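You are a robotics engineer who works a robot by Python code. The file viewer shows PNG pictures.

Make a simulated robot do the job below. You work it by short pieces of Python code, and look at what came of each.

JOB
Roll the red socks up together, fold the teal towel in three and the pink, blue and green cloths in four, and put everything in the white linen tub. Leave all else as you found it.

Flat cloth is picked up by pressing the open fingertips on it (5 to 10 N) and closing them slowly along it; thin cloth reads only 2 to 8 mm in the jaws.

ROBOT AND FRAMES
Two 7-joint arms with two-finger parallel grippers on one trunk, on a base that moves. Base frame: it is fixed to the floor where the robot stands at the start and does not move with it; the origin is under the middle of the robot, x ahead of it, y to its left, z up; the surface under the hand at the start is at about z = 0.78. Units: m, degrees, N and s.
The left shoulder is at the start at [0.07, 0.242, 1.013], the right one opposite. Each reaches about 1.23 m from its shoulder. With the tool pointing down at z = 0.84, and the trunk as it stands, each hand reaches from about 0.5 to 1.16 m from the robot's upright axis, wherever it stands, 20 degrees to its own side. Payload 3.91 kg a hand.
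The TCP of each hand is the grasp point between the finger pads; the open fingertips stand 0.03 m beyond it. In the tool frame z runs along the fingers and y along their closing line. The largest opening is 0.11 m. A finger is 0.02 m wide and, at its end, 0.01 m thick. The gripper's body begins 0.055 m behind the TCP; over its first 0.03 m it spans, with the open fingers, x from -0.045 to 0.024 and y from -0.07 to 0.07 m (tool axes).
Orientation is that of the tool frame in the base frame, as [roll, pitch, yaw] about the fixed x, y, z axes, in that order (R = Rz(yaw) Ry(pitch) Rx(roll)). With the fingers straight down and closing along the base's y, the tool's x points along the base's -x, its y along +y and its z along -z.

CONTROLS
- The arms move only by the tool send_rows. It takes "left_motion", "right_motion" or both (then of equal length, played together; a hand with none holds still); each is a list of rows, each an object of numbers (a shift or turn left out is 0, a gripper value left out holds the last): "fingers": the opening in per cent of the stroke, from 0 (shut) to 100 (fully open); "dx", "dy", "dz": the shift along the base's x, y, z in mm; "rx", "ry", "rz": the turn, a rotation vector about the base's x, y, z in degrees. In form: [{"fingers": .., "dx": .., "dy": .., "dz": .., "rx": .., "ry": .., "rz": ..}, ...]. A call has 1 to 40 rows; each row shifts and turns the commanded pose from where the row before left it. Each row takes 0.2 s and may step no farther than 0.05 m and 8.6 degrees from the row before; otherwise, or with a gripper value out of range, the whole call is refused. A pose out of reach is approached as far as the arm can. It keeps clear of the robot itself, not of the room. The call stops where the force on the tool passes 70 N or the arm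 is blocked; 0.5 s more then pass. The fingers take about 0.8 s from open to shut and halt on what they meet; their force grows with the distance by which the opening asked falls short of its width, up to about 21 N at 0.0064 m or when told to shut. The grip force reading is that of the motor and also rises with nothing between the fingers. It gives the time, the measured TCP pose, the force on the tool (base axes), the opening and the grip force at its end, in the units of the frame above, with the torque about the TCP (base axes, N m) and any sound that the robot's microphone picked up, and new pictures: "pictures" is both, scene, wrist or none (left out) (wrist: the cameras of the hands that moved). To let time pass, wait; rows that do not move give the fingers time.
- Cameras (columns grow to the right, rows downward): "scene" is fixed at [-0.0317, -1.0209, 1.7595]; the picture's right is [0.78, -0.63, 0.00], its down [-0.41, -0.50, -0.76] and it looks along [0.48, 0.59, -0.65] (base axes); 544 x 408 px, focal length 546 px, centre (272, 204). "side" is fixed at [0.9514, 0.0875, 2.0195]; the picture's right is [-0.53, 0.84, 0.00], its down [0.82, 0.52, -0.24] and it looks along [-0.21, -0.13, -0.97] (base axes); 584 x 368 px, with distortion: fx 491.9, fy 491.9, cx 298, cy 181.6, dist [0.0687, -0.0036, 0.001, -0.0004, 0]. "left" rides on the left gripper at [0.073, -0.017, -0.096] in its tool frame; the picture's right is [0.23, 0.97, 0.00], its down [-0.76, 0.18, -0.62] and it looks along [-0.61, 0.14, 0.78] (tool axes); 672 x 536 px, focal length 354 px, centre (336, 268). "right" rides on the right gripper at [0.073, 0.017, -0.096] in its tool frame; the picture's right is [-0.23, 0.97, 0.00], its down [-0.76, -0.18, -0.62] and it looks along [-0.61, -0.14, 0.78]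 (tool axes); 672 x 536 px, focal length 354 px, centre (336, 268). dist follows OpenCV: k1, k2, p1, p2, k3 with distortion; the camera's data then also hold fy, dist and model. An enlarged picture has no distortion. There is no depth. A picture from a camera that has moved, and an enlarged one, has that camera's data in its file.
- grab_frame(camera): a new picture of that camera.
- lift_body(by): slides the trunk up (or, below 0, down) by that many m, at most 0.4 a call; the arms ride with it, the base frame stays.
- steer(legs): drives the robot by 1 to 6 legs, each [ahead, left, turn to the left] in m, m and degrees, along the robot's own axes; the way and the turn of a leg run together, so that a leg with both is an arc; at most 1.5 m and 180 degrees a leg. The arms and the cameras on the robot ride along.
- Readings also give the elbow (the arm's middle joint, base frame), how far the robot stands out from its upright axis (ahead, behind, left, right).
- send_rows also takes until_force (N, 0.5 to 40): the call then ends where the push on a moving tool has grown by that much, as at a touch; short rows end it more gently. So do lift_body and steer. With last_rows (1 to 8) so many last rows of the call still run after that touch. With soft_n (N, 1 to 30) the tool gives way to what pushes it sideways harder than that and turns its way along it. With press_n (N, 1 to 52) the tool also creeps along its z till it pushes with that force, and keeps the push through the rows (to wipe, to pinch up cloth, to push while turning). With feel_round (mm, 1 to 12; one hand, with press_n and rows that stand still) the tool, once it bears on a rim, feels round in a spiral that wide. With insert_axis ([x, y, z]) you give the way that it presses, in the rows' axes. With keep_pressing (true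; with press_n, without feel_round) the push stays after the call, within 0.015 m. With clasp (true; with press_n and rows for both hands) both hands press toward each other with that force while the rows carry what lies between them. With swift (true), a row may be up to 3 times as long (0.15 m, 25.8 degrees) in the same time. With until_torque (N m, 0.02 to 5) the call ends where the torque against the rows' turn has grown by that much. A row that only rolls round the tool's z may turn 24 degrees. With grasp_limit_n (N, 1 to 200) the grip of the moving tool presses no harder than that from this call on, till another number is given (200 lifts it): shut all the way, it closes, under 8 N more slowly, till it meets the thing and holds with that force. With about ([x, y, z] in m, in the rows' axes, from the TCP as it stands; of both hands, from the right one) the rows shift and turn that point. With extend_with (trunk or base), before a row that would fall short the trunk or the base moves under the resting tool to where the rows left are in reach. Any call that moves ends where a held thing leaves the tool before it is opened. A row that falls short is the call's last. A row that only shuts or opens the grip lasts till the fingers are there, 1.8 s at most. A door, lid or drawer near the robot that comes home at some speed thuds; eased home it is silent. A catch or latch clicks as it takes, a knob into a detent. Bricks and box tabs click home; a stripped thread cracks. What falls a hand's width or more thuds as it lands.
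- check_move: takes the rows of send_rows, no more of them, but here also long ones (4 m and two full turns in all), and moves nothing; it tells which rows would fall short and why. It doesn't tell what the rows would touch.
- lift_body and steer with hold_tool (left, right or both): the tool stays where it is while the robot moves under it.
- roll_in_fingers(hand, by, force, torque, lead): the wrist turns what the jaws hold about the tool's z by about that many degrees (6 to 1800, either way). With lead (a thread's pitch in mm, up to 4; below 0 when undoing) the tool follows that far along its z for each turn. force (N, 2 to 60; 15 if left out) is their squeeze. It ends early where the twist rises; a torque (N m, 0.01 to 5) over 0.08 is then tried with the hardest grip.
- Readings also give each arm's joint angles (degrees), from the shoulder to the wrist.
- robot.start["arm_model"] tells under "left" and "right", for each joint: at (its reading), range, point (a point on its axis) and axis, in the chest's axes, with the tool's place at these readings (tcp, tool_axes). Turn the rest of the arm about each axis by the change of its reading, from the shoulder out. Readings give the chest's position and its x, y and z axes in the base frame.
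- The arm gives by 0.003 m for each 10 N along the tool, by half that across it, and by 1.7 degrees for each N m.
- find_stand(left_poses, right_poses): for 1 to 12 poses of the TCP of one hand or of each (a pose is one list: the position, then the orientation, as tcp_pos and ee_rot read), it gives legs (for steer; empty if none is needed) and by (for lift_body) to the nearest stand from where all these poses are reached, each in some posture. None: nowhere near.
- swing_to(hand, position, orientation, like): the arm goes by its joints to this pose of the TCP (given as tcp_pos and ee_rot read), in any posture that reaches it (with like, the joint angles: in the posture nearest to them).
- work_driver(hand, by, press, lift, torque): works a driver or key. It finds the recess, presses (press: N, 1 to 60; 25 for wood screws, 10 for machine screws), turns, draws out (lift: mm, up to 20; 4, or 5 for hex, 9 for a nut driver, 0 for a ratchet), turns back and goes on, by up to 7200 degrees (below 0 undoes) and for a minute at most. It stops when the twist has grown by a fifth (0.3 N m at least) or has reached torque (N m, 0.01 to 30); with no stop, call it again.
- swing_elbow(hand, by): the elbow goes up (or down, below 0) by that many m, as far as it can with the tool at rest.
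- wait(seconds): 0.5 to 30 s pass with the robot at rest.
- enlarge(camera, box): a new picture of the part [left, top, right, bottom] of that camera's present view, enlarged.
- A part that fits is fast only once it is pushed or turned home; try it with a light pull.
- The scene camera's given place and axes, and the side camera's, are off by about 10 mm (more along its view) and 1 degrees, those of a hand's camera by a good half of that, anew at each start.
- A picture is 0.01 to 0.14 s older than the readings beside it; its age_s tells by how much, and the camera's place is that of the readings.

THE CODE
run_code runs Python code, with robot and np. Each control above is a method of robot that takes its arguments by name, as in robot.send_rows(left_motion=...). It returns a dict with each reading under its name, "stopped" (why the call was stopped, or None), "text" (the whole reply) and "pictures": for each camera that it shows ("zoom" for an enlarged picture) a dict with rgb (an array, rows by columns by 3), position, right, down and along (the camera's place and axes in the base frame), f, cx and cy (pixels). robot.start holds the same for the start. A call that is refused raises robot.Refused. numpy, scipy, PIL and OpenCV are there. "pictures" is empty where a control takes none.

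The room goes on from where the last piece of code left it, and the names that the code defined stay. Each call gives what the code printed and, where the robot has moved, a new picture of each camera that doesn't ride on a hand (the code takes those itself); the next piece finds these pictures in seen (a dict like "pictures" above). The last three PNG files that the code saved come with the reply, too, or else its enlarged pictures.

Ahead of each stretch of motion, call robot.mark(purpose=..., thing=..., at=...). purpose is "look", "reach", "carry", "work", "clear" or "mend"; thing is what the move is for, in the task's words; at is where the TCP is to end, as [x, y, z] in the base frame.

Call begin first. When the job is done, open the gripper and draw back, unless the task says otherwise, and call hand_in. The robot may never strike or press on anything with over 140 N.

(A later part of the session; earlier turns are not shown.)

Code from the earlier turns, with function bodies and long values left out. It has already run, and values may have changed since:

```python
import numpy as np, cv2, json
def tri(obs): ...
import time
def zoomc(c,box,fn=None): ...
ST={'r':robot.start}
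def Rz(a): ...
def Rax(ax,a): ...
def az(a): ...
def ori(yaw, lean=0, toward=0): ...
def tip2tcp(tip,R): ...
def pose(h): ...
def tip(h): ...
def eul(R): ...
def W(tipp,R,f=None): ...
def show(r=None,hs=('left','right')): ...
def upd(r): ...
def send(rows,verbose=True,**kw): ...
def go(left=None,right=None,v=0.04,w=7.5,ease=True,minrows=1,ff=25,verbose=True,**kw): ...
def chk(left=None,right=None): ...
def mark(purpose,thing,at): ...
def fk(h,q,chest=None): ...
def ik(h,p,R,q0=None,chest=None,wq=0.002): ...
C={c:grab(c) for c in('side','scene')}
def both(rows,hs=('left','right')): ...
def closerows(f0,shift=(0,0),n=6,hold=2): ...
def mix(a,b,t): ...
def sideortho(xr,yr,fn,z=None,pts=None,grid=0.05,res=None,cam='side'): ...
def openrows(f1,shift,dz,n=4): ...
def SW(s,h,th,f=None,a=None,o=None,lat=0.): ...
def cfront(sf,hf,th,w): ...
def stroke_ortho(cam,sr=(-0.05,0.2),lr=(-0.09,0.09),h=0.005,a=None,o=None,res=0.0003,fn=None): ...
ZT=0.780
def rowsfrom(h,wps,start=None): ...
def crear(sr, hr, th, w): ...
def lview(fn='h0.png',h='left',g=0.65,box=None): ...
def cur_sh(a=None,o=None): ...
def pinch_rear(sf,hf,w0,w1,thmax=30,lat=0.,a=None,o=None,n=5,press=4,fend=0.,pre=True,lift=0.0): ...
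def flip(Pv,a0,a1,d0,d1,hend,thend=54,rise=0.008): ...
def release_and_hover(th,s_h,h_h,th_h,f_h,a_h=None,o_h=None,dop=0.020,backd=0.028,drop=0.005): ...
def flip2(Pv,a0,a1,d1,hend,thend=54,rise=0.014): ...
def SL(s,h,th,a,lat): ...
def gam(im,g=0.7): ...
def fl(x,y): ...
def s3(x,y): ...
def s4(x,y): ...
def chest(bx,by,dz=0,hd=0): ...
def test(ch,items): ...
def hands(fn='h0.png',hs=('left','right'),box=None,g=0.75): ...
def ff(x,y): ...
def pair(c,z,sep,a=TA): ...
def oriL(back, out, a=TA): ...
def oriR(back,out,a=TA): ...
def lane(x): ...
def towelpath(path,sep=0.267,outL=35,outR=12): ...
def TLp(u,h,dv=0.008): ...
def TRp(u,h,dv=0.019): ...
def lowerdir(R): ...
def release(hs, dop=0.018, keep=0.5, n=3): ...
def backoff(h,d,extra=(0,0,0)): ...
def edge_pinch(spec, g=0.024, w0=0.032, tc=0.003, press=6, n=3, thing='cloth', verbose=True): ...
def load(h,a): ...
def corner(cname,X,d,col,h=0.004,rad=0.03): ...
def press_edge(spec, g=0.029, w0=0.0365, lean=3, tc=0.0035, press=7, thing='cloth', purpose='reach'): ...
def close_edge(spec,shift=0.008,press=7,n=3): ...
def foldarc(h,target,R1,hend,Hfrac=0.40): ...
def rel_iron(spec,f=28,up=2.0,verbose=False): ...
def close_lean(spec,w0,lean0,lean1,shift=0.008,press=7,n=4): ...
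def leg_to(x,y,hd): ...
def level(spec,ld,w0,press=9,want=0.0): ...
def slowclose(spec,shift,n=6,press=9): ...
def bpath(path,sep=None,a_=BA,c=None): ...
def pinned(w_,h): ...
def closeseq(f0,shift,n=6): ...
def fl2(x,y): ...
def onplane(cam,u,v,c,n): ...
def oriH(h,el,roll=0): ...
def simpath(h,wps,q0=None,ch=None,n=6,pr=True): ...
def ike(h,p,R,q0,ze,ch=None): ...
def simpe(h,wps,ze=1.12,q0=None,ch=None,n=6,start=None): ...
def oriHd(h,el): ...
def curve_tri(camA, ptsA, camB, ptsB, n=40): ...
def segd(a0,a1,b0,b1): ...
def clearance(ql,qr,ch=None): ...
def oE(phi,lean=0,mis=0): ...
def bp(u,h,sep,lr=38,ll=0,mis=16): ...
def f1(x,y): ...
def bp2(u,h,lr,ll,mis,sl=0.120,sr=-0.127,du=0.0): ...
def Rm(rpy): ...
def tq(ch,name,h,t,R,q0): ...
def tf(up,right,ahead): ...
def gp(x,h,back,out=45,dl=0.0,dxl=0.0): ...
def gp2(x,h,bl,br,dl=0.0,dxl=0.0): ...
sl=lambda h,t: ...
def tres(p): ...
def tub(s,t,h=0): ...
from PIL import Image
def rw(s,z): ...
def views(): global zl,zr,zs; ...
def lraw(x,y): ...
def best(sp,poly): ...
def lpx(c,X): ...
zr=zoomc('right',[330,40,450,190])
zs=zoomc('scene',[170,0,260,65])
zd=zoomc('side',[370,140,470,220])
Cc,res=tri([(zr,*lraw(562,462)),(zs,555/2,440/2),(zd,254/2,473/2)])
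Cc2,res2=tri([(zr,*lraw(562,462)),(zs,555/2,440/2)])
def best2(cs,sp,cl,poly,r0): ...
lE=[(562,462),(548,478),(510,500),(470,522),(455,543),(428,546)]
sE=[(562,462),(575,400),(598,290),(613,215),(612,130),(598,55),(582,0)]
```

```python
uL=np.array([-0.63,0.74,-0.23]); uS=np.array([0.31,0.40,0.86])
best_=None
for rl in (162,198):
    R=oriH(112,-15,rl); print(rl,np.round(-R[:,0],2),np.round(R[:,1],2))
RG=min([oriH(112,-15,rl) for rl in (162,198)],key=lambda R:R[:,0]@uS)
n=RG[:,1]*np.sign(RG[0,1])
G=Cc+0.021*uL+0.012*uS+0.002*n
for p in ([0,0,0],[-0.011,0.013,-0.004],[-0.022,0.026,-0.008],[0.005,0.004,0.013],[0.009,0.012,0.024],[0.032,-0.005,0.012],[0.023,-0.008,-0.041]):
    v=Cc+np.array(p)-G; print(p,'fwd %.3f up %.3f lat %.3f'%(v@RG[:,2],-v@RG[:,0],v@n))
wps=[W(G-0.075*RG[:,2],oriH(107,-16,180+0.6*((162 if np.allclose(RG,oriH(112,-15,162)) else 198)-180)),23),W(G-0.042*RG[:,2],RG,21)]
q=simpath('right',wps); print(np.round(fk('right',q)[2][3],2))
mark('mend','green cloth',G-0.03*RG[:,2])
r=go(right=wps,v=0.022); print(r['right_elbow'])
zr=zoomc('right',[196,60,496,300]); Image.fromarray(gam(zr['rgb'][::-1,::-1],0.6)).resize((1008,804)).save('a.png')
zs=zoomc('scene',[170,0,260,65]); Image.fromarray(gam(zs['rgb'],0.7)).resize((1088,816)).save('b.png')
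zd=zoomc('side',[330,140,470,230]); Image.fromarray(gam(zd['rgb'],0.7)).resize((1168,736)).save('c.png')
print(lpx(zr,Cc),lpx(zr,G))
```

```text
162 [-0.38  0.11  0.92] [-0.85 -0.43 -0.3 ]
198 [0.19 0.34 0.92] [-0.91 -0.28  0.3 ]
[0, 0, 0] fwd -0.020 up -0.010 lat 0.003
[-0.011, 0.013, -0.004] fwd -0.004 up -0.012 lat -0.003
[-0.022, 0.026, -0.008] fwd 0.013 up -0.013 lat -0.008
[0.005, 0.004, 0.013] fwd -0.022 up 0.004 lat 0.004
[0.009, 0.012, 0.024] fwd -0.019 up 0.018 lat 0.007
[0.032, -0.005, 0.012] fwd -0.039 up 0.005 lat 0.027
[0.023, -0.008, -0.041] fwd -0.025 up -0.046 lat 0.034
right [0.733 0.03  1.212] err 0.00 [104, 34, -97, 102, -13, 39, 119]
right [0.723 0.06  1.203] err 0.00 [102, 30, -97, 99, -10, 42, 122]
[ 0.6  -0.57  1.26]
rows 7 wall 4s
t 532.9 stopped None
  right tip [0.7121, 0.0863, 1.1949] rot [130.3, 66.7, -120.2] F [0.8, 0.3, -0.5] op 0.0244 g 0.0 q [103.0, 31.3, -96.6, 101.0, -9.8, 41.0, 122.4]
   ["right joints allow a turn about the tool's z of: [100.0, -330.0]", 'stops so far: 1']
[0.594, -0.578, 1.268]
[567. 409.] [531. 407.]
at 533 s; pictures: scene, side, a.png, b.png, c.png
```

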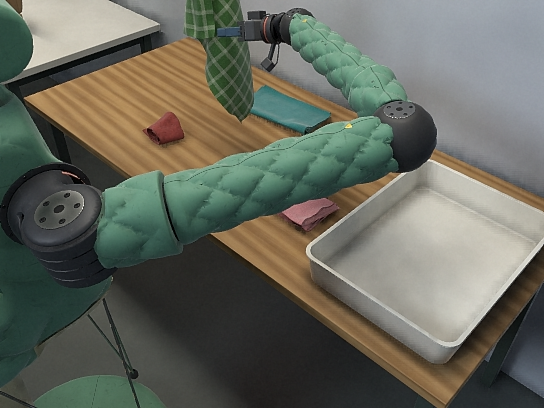

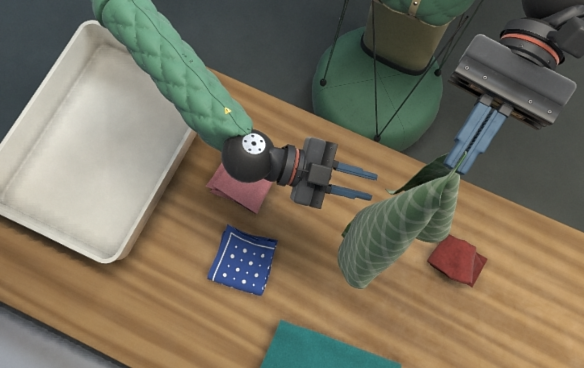

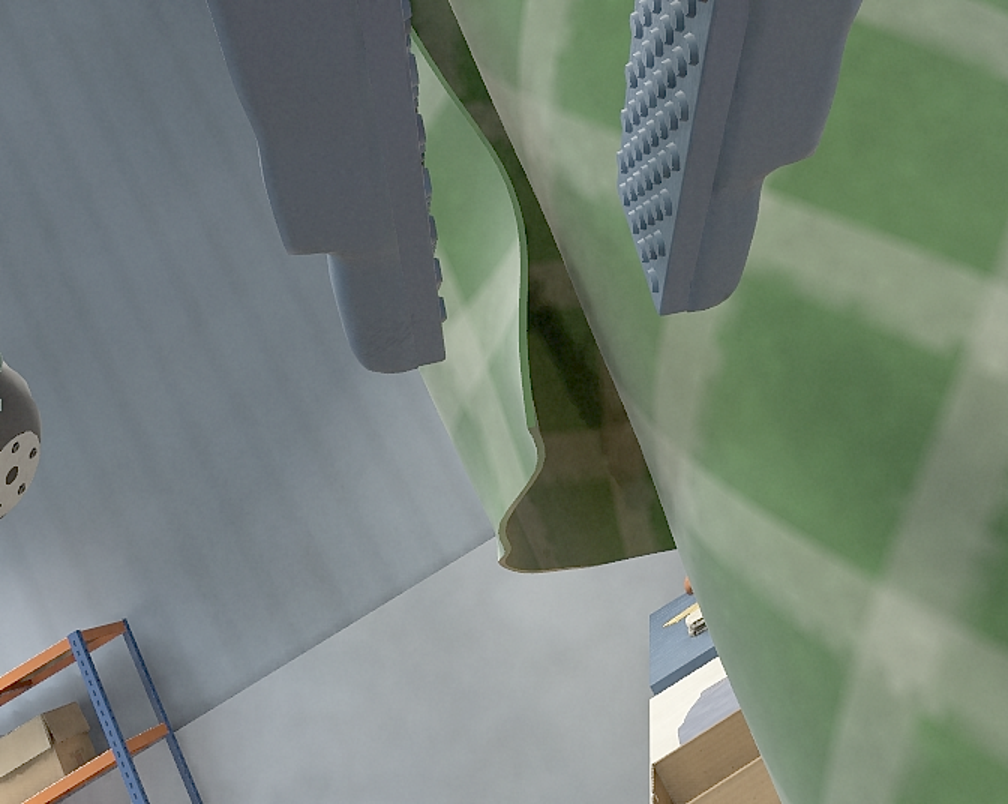

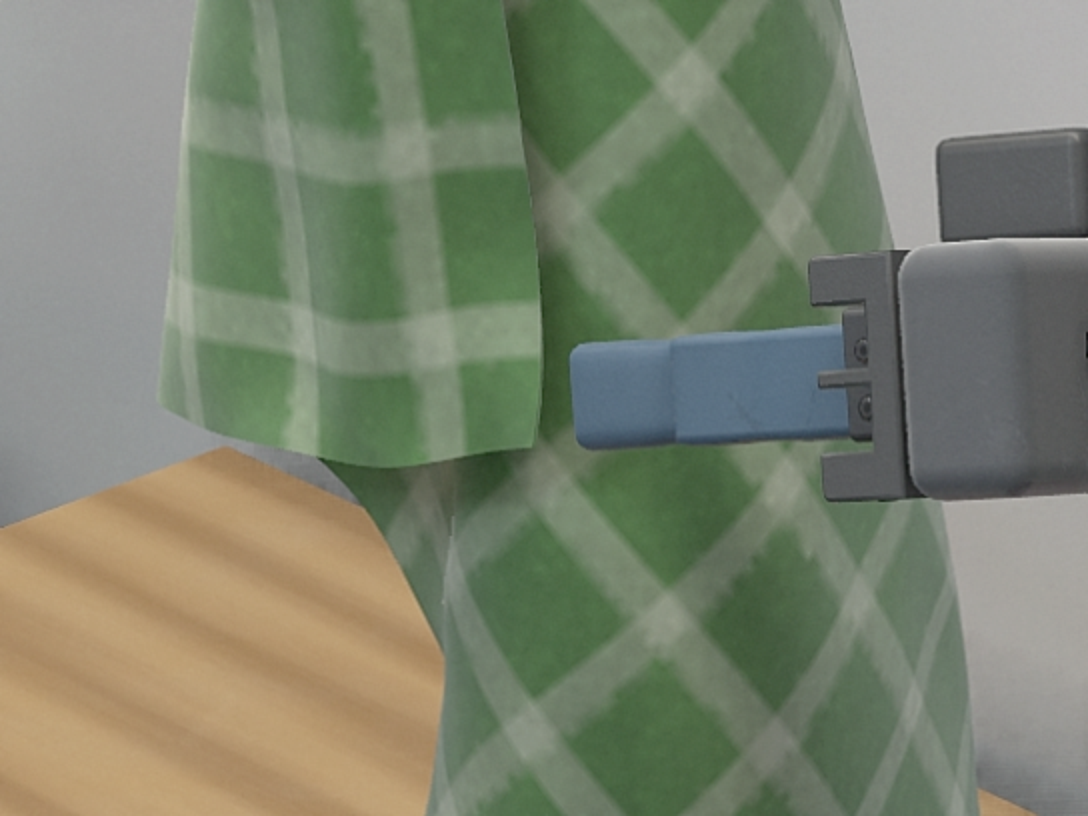

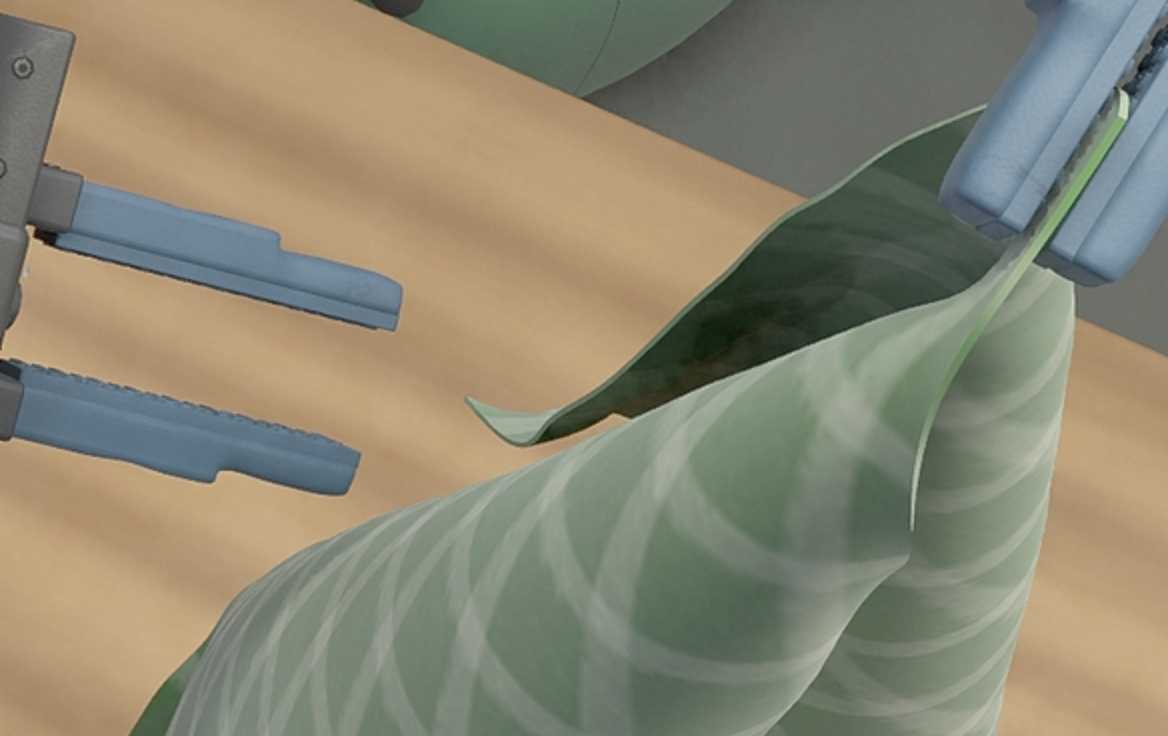

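```python
C2,res=tri([(zr,*lraw(535,427)),(zs,535/2,447/2),(zd,467/2,398/2)]); print(C2,res,C2-Cc)
Cm=0.4*Cc+0.6*C2
G=Cm+0.023*uL+0.012*uS+0.0005*n
r=go(right=[W(G,RG,21)],v=0.014)
zr=zoomc('right',[196,100,496,340]); Image.fromarray(gam(zr['rgb'][::-1,::-1],0.6)).resize((1008,804)).save('a.png')
zs=zoomc('scene',[170,0,260,65]); Image.fromarray(gam(zs['rgb'],0.7)).resize((1088,816)).save('b.png')
```

```text
[0.69983298 0.10346652 1.17977756] [array([1.5, 2. ]), array([0.5, 1.6]), array([0.4, 0.5])] [-0.00485395 -0.00027423  0.0006988 ]
rows 5 wall 3s
t 534.6 stopped None
  right tip [0.6911, 0.126, 1.1842] rot [130.4, 66.7, -120.1] F [0.7, 0.3, -0.3] op 0.0244 g 0.1 q [102.7, 28.1, -96.9, 101.9, -10.1, 36.9, 122.7]
   ["right joints allow a turn about the tool's z of: [100.0, -330.0]", 'stops so far: 1']
at 536 s; pictures: scene, side, a.png, b.png
```

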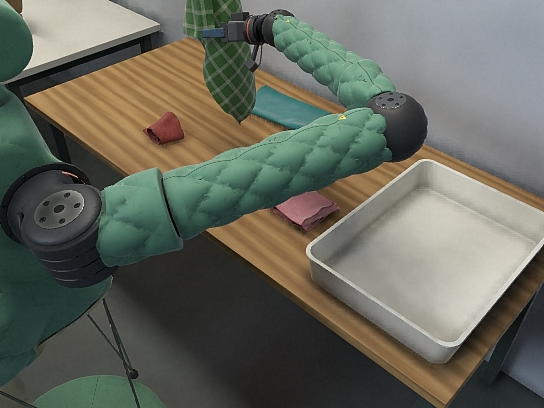

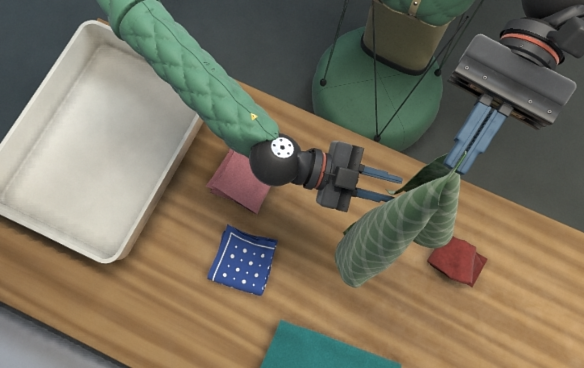

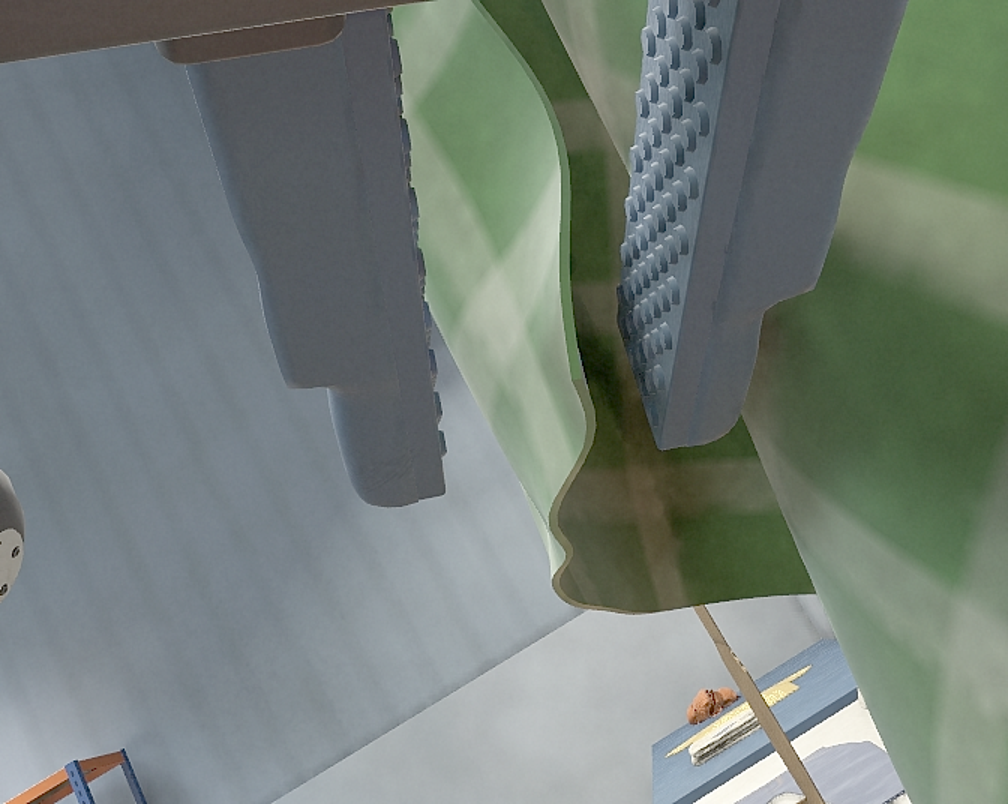

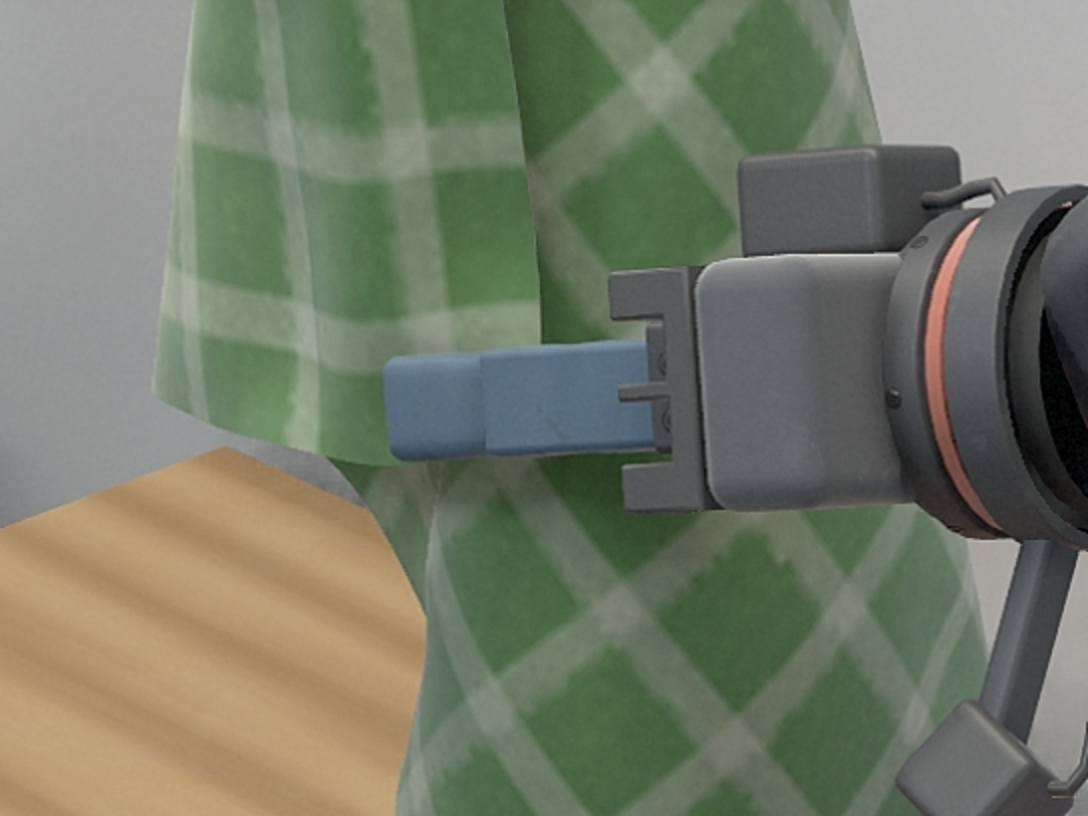

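```python
r=send({'right_motion':[dict(fingers=12.),dict(fingers=0.),dict(fingers=0.)]})
zr=zoomc('right',[196,100,496,340]); Image.fromarray(gam(zr['rgb'][::-1,::-1],0.6)).resize((1008,804)).save('a.png')
yL,yR=0.236,-0.078
def oL(back,out): return Rax(az(90),-back)@Rax(az(0),-out)@ori(-90)
def oR(back,out): return Rax(az(90),-back)@Rax(az(0),out)@ori(90)
print(np.round(oL(10,10)[:,2],2),np.round(oL(10,10)[:,0],2),np.round(oR(10,10)[:,2],2),np.round(oR(10,10)[:,0],2))
wl=[W((0.742,0.17,1.485),oriH(8,-30),0),W((0.755,0.205,1.465),oriH(30,-52),0),W((0.78,0.228,1.452),Rax(az(90),-18)@Rax(az(0),-3)@ori(-118),0),W((0.80,yL,1.45),oL(12,6),0)]
wr=[W((0.69,0.06,1.205),oriH(106,-28,190),0),W((0.715,-0.01,1.27),oriH(98,-48,184),0),W((0.765,-0.06,1.37),oR(5,20),0),W((0.80,yR,1.45),oR(12,6),0)]
for a,b in zip(wl,wr): print(round(np.linalg.norm(a[0]+0.01*a[1][:,2]-b[0]-0.01*b[1][:,2]),3),end=' ')
print()
for k in range(1,5):
    ql=simpath('left',wl[:k],pr=False); qr=simpath('right',wr[:k],pr=False)
    print(np.round(ql).astype(int).tolist(),np.round(fk('left',ql)[2][3],2),np.round(qr).astype(int).tolist(),np.round(fk('right',qr)[2][3],2),round(clearance(ql,qr),3))
print(np.linalg.norm(tip('left')-0.02*pose('left')[1][:,2]-tip('right')+0.02*pose('right')[1][:,2]))
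```

```text
rows 3 wall 2s
t 537.5 stopped None
  right tip [0.6913, 0.1261, 1.1842] rot [130.5, 67.1, -120.0] F [0.9, 0.3, -0.6] op 0.0019 g 21.2 q [102.5, 28.1, -96.7, 101.9, -10.1, 36.8, 122.4]
   ["right joints allow a turn about the tool's z of: [100.0, -330.0]", 'stops so far: 1']
[ 0.17 -0.17 -0.97] [ 0.03  0.98 -0.17] [ 0.17  0.17 -0.97] [ 0.03 -0.98 -0.17]
0.308 0.297 0.307 0.318 
[135, 52, -93, 113, 74, -83, -115] [0.31 0.55 1.42] [115, 32, -106, 106, -18, 38, 128] [ 0.56 -0.59  1.36] 0.336
[136, 45, -97, 99, 88, -102, -106] [0.35 0.5  1.45] [133, 32, -116, 103, -26, 50, 138] [ 0.49 -0.59  1.47] 0.318
[130, 46, -93, 86, 108, -101, -79] [0.37 0.51 1.42] [144, 24, -122, 90, -34, 69, 142] [ 0.43 -0.53  1.57] 0.334
[130, 44, -96, 79, 113, -103, -55] [0.38 0.49 1.43] [149, 16, -125, 78, -39, 81, 138] [ 0.41 -0.46  1.6 ] 0.333
0.32016463218264346
at 538 s; pictures: scene, side, a.png
```

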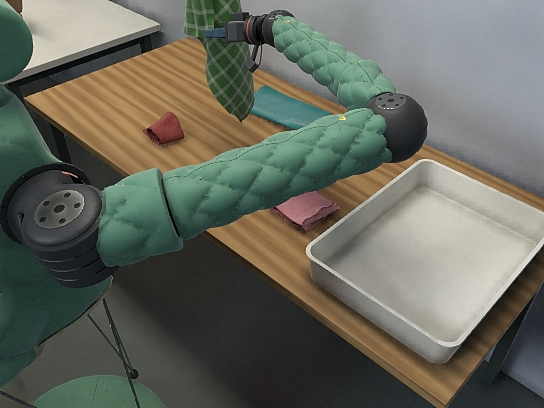

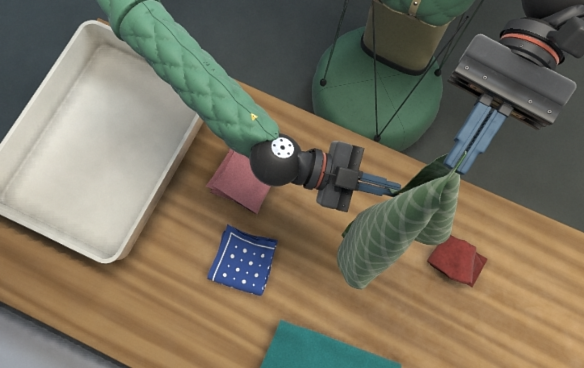

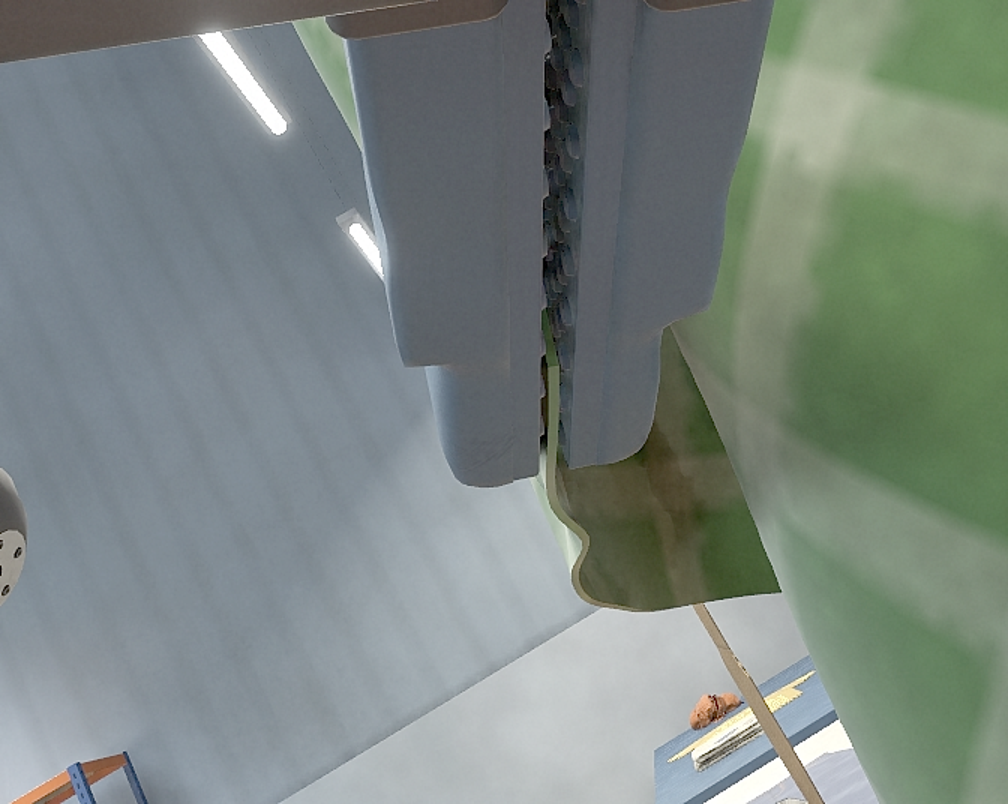

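```python
yL,yR=0.237,-0.079
wl[3]=W((0.80,yL,1.45),oL(15,0),0); wr[3]=W((0.80,yR,1.45),oR(15,0),0); wr[2]=W((0.765,-0.058,1.37),oR(6,17),0)
print(np.round(simpath('left',wl,pr=False)),np.round(simpath('right',wr,pr=False)))
mark('work','green cloth',wl[3][0])
r=go(left=wl,right=wr,v=0.03,grasp_limit_n=200); print(r['left_elbow'],r['right_elbow'])
time.sleep(1.5)
hands('a.png')
```

```text
[ 131.   44.  -97.   82.  108. -103.  -54.] [ 151.   14. -128.   79.  -42.   82.  139.]
rows 18 wall 13s
t 542.4 stopped None
  left tip [0.8008, 0.237, 1.4499] rot [165.2, -0.1, 90.3] F [-0.3, 0.2, 0.2] op 0.0022 g 4.3 q [132.2, 43.8, -96.9, 82.6, 108.3, -103.8, -53.1]
  right tip [0.7995, -0.0794, 1.451] rot [-165.0, -0.2, -90.0] F [0.4, 0.2, -1.0] op 0.0019 g 21.1 q [149.6, 15.8, -123.6, 79.9, -45.7, 83.9, 141.7]
   ["left joints allow a turn about the tool's z of: [120.0, -230.0]", "right joints allow a turn about the tool's z of: [40.0, -320.0]", 'stops so far: 1']
[0.37, 0.492, 1.439] [0.402, -0.458, 1.609]
at 545 s; pictures: scene, side, a.png
```

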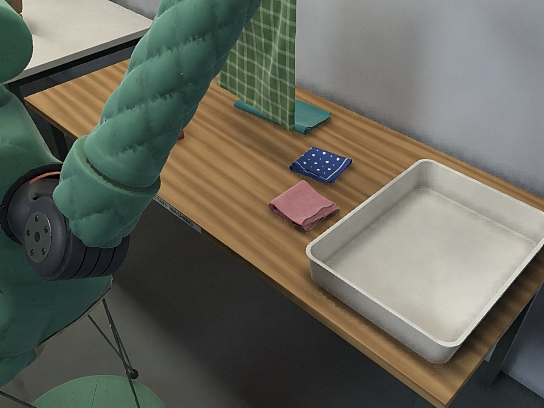

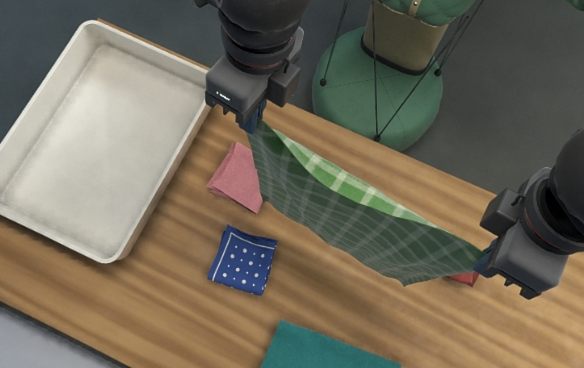

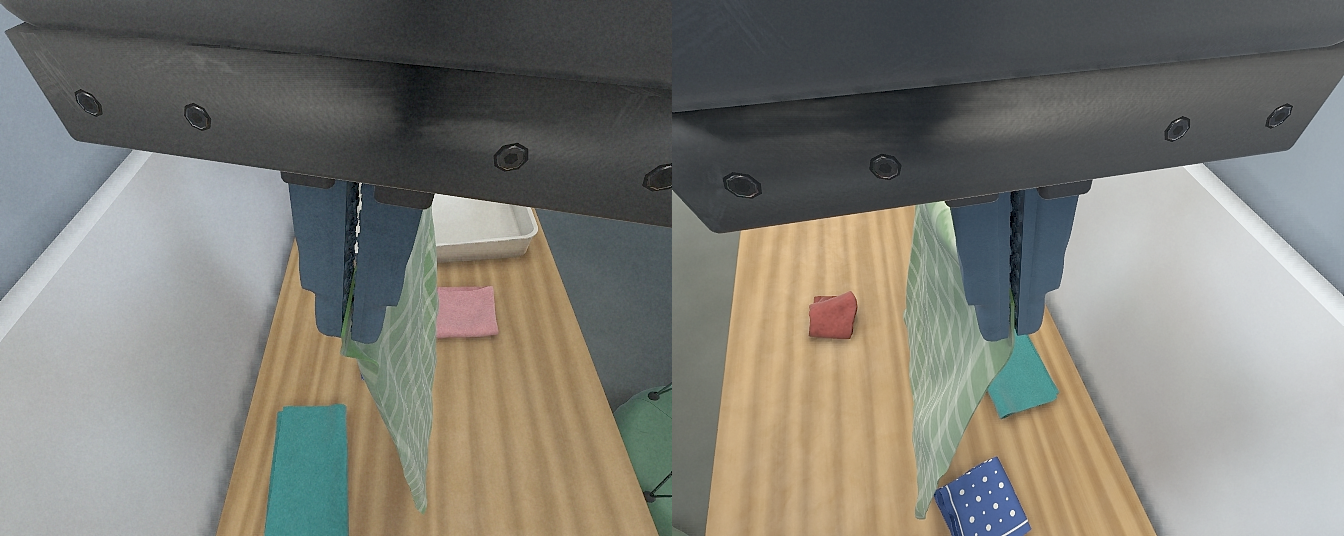

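```python
zd=zoomc('side',[230,90,510,310]); Image.fromarray(gam(zd['rgb'],0.7)).resize((1168,736)).save('c.png')
zs=zoomc('scene',[170,0,360,145]); Image.fromarray(gam(zs['rgb'],0.7)).resize((1088,816)).save('b.png')
hands('a.png',box=[130,0,530,320])
```

```text
at 545 s; pictures: c.png, b.png, a.png
```

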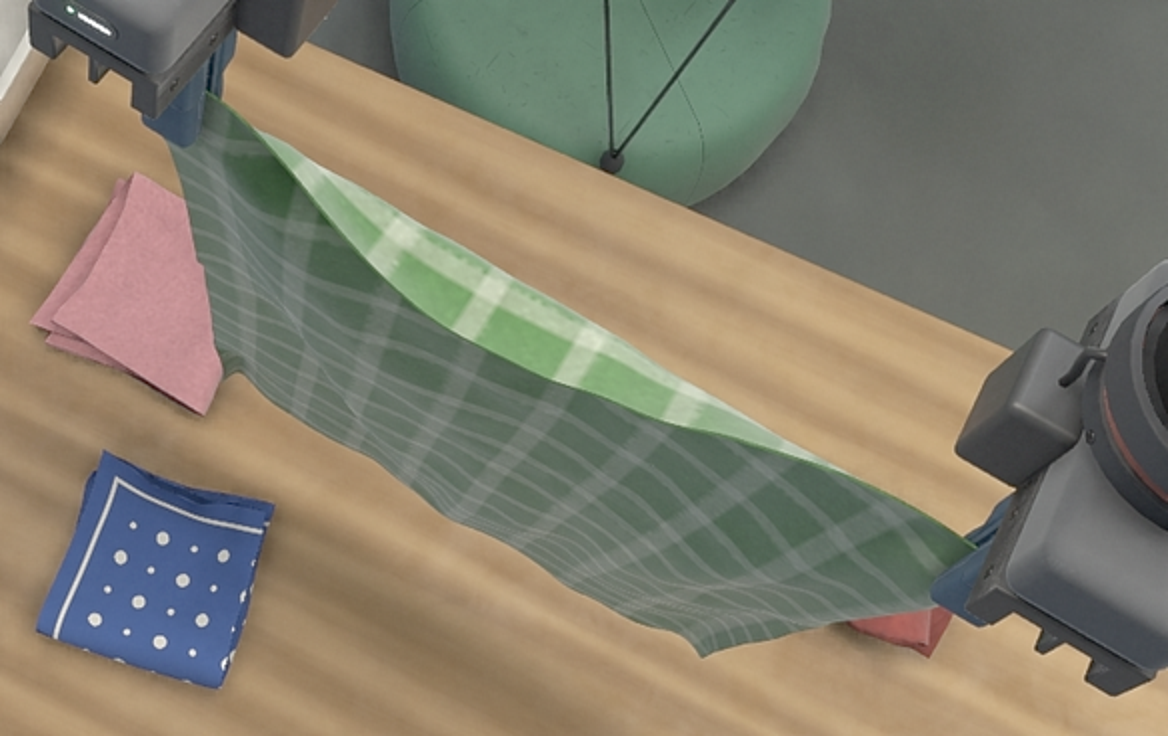

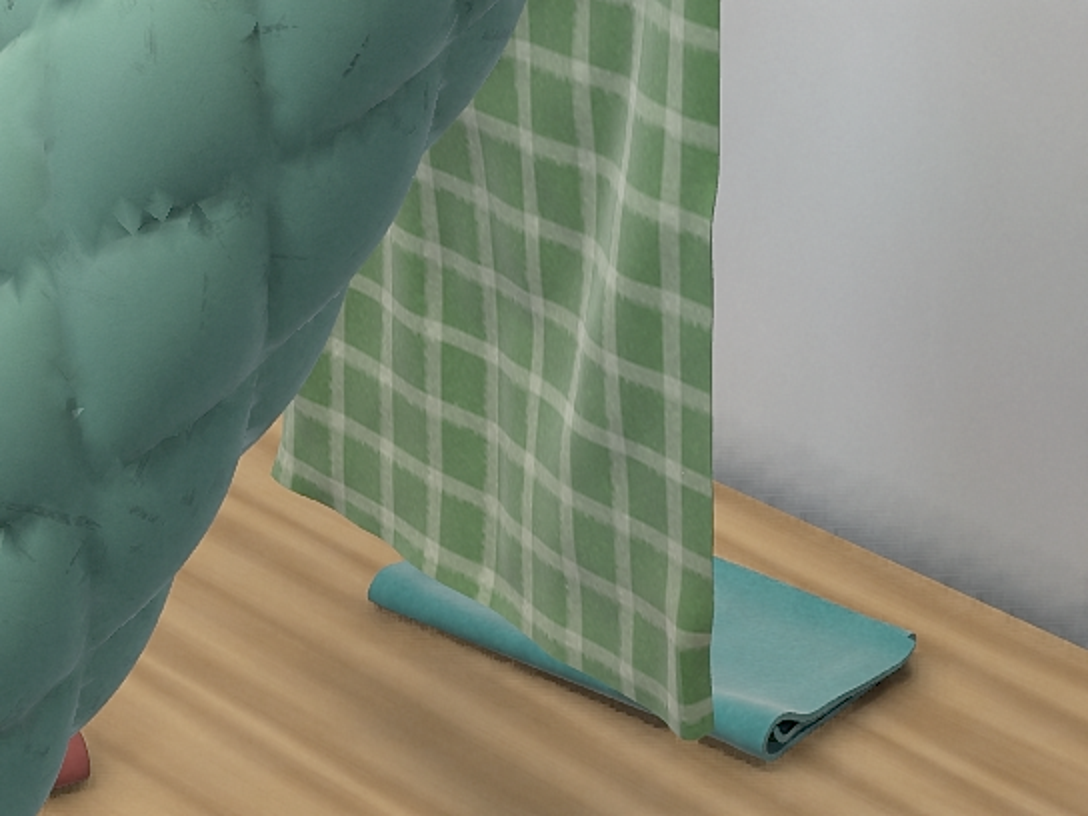

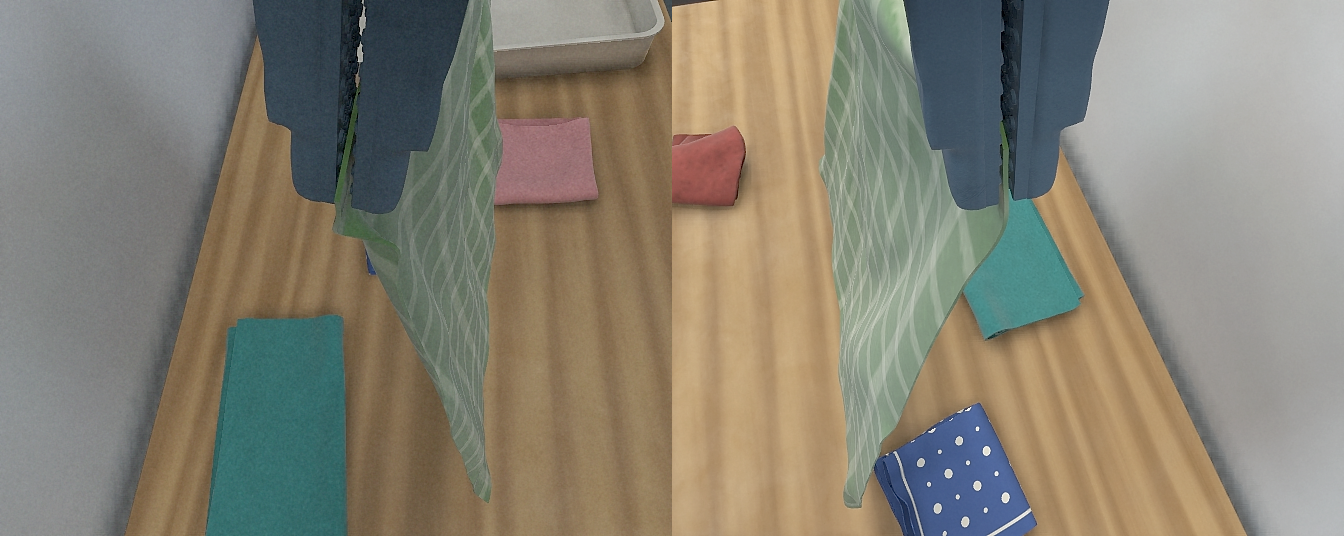

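```python
BL=tri([(zs,275/2,482/2),(zd,702/2,656/2)]); BR=tri([(zs,712/2,735/2),(zd,222/2,378/2)]); print(BL,BR)
print(tri([(C['leftz'],672-488,536-503),(zd,702/2,656/2)]))
r=ST['r']; ch=(np.array(r['chest position'])-[0,0,0.15],np.array(r['chest axes']).T)
yL,yR=0.240,-0.082
def gq(x,h,b): return W((x,yL,ZT+h),oL(b,0),0),W((x,yR,ZT+h),oR(b,0),0)
path=[(0.79,0.505,13),(0.70,0.405,5),(0.60,0.305,-2),(0.527,0.229,-6),(0.56,0.211,-8),(0.63,0.143,-13),(0.69,0.084,-19),(0.738,0.038,-24),(0.767,0.016,-27)]
ql=np.array(r['left_joint angles']); qr=np.array(r['right_joint angles'])
for p in path:
    a,b=gq(*p); ql,e1=ik('left',a[0],a[1],ql,ch); qr,e2=ik('right',b[0],b[1],qr,ch)
    print(p,'%.2f %.2f'%(e1,e2),np.round(ql).astype(int).tolist(),np.round(fk('left',ql,ch)[2][3],2),np.round(qr).astype(int).tolist(),np.round(fk('right',qr,ch)[2][3],2),round(clearance(ql,qr,ch),3))
```

```text
(array([0.79090554, 0.24374084, 0.95509952]), [array([-0.8, -0. ]), array([-0.7,  0.3])]) (array([ 0.802771  , -0.1029467 ,  0.96229847]), [array([0.2, 0.2]), array([ 0.1, -0. ])])
(array([0.7908748 , 0.24411812, 0.95794955]), [array([-0.3,  0.2]), array([0. , 0.3])])
(0.79, 0.505, 13) 0.00 0.00 [131, 45, -97, 83, 109, -104, -53] [0.37 0.5  1.28] [148, 16, -124, 81, -45, 84, 142] [ 0.41 -0.46  1.45] 0.322
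(0.7, 0.405, 5) 0.00 0.00 [130, 53, -99, 100, 114, -104, -45] [0.33 0.55 1.23] [149, 20, -124, 97, -41, 79, 150] [ 0.4  -0.5   1.45] 0.322
(0.6, 0.305, -2) 0.00 0.00 [128, 62, -102, 117, 118, -103, -38] [0.28 0.6  1.18] [149, 22, -124, 113, -38, 72, 157] [ 0.4  -0.52  1.44] 0.322
(0.527, 0.229, -6) 0.00 0.00 [126, 69, -104, 128, 118, -101, -33] [0.24 0.63 1.14] [148, 22, -125, 123, -38, 64, 162] [ 0.41 -0.51  1.44] 0.322
(0.56, 0.211, -8) 0.00 0.00 [124, 66, -105, 124, 117, -100, -35] [0.27 0.62 1.15] [145, 22, -126, 120, -38, 65, 160] [ 0.44 -0.51  1.42] 0.322
(0.63, 0.143, -13) 0.00 0.00 [117, 60, -109, 115, 114, -97, -40] [0.33 0.59 1.14] [135, 20, -130, 112, -40, 65, 154] [ 0.5  -0.49  1.36] 0.322
(0.69, 0.084, -19) 0.00 0.00 [111, 54, -111, 105, 114, -97, -45] [0.38 0.56 1.12] [127, 18, -131, 103, -39, 69, 148] [ 0.55 -0.47  1.3 ] 0.322
(0.738, 0.038, -24) 0.00 0.00 [106, 49, -112, 96, 115, -98, -50] [0.43 0.53 1.11] [120, 16, -131, 94, -37, 73, 143] [ 0.59 -0.46  1.25] 0.322
(0.767, 0.016, -27) 0.00 0.00 [103, 45, -112, 89, 116, -99, -53] [0.46 0.51 1.09] [116, 15, -131, 87, -36, 77, 139] [ 0.61 -0.44  1.22] 0.322
at 545 s; pictures: none, as the robot has not moved
```

```python
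def gq(x,h,b,dl=0,dxl=0): return W((x+dxl,yL,ZT+h+dl),oL(b,0),0),W((x,yR,ZT+h),oR(b,0),0)
mark('work','green cloth',gq(0.525,0.229,-6)[0][0])
r=upd(robot.lift_body(by=-0.15)); show(r)
path=[(0.80,0.499,14,0.005,0.003),(0.775,0.474,11,0.005,0.003),(0.70,0.40,5,0.005,0.002),(0.60,0.302,-2,0.005,0),(0.525,0.229,-6,0.005,0)]
P=[gq(*p) for p in path]
r=go(left=[p[0] for p in P],right=[p[1] for p in P],v=0.028); print(r['left_elbow'],r['right_elbow'])
sideortho((0.42,0.92),(-0.2,0.42),'a.png')
hands('b.png')
```

```text
t 547.3 stopped None
  left tip [0.7994, 0.2362, 1.301] rot [165.2, -0.1, 90.2] F [-0.7, -0.2, -0.1] op 0.0022 g 4.3 q [132.3, 43.7, -97.0, 82.5, 108.4, -103.7, -53.3]
  right tip [0.7984, -0.0796, 1.3015] rot [-165.1, -0.2, -90.0] F [0.6, 0.2, -0.3] op 0.0019 g 20.7 q [149.6, 15.7, -123.8, 79.6, -45.5, 84.0, 141.4]
rows 16 wall 13s
t 551.3 stopped None
  left tip [0.5259, 0.2406, 1.0126] rot [-174.3, 0.0, 89.9] F [0.3, 0.6, 0.1] op 0.0022 g 4.0 q [126.8, 68.6, -102.7, 128.3, 118.3, -101.9, -32.8]
  right tip [0.5262, -0.0816, 1.008] rot [174.1, -0.3, -89.9] F [0.7, 0.2, -0.6] op 0.0019 g 21.0 q [148.4, 22.6, -124.4, 124.1, -38.2, 64.0, 163.3]
   ["left joints allow a turn about the tool's z of: [140.0, -210.0]", "right joints allow a turn about the tool's z of: [40.0, -360.0]", 'stops so far: 1']
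[0.241, 0.627, 1.145] [0.405, -0.52, 1.438]
at 552 s; pictures: scene, side, a.png, b.png
```

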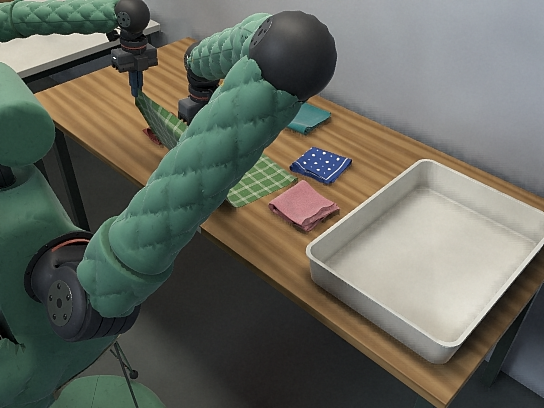

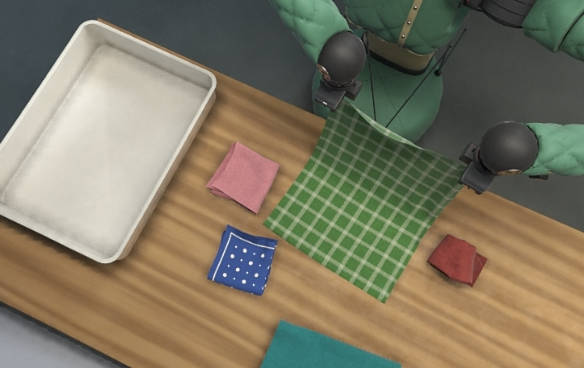

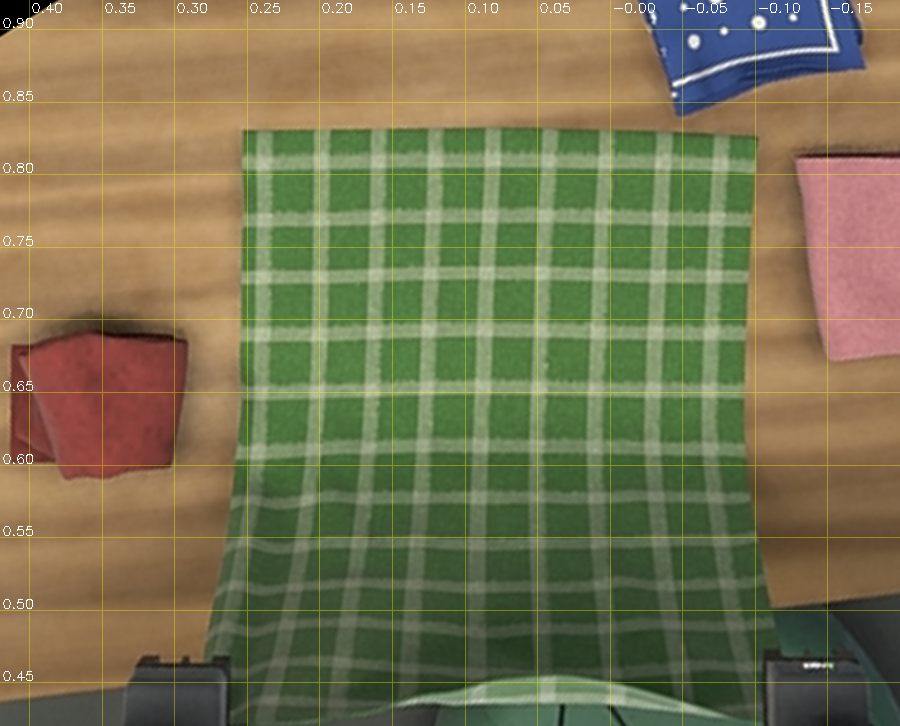

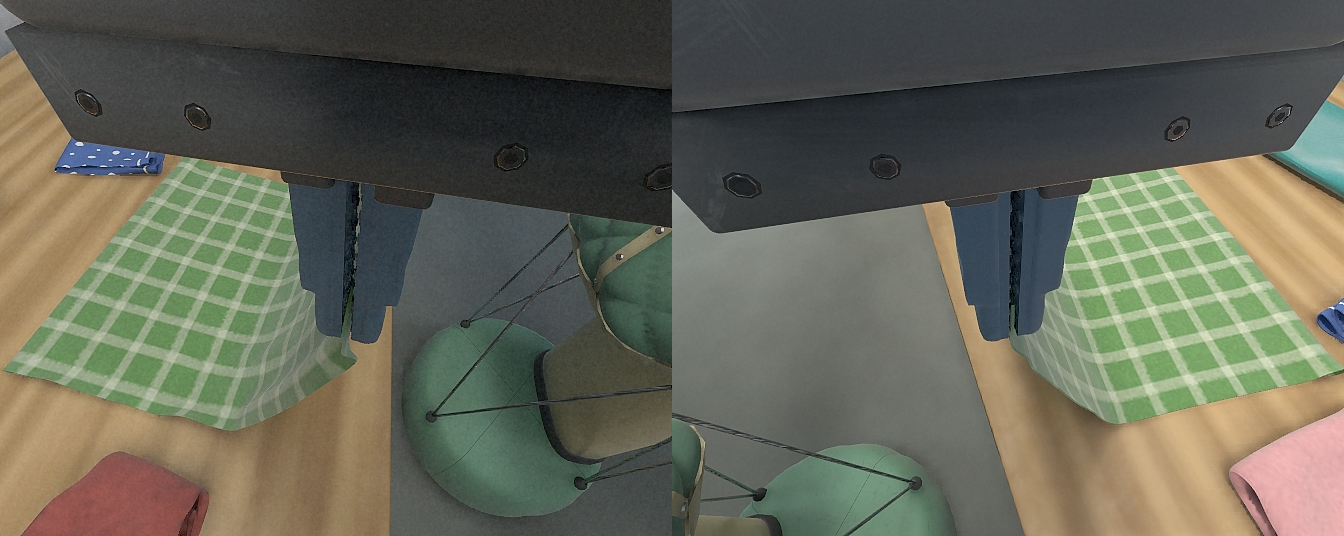

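```python
yL,yR=0.238,-0.084
path=[(0.556,0.222,-8,0.004,0),(0.593,0.203,-10,0.004,0.001),(0.661,0.139,-15,0.003,0.002),(0.721,0.081,-20,0.002,0.004),(0.769,0.037,-25,0.001,0.006),(0.798,0.016,-28,0,0.008)]
P=[gq(*p) for p in path]
mark('work','green cloth',P[-1][0][0])
r=go(left=[p[0] for p in P],right=[p[1] for p in P],v=0.026); print(r['left_elbow'],r['right_elbow'])
sideortho((0.42,0.92),(-0.2,0.42),'a.png')
hands('b.png')
```

```text
rows 16 wall 19s
t 556.5 stopped None
  left tip [0.8057, 0.2386, 0.7962] rot [-151.8, -0.1, 89.8] F [0.8, 1.1, 0.0] op 0.0022 g 4.0 q [102.7, 42.2, -111.3, 83.6, 116.5, -101.5, -54.9]
  right tip [0.7979, -0.0842, 0.7962] rot [152.0, 0.3, -90.0] F [0.3, 0.2, -0.7] op 0.0019 g 21.0 q [113.2, 16.4, -127.8, 83.5, -38.5, 80.9, 139.4]
   ["left joints allow a turn about the tool's z of: [120.0, -240.0]", "right joints allow a turn about the tool's z of: [40.0, -330.0]", 'stops so far: 1']
[0.476, 0.488, 1.093] [0.61, -0.452, 1.2]
at 557 s; pictures: scene, side, a.png, b.png
```

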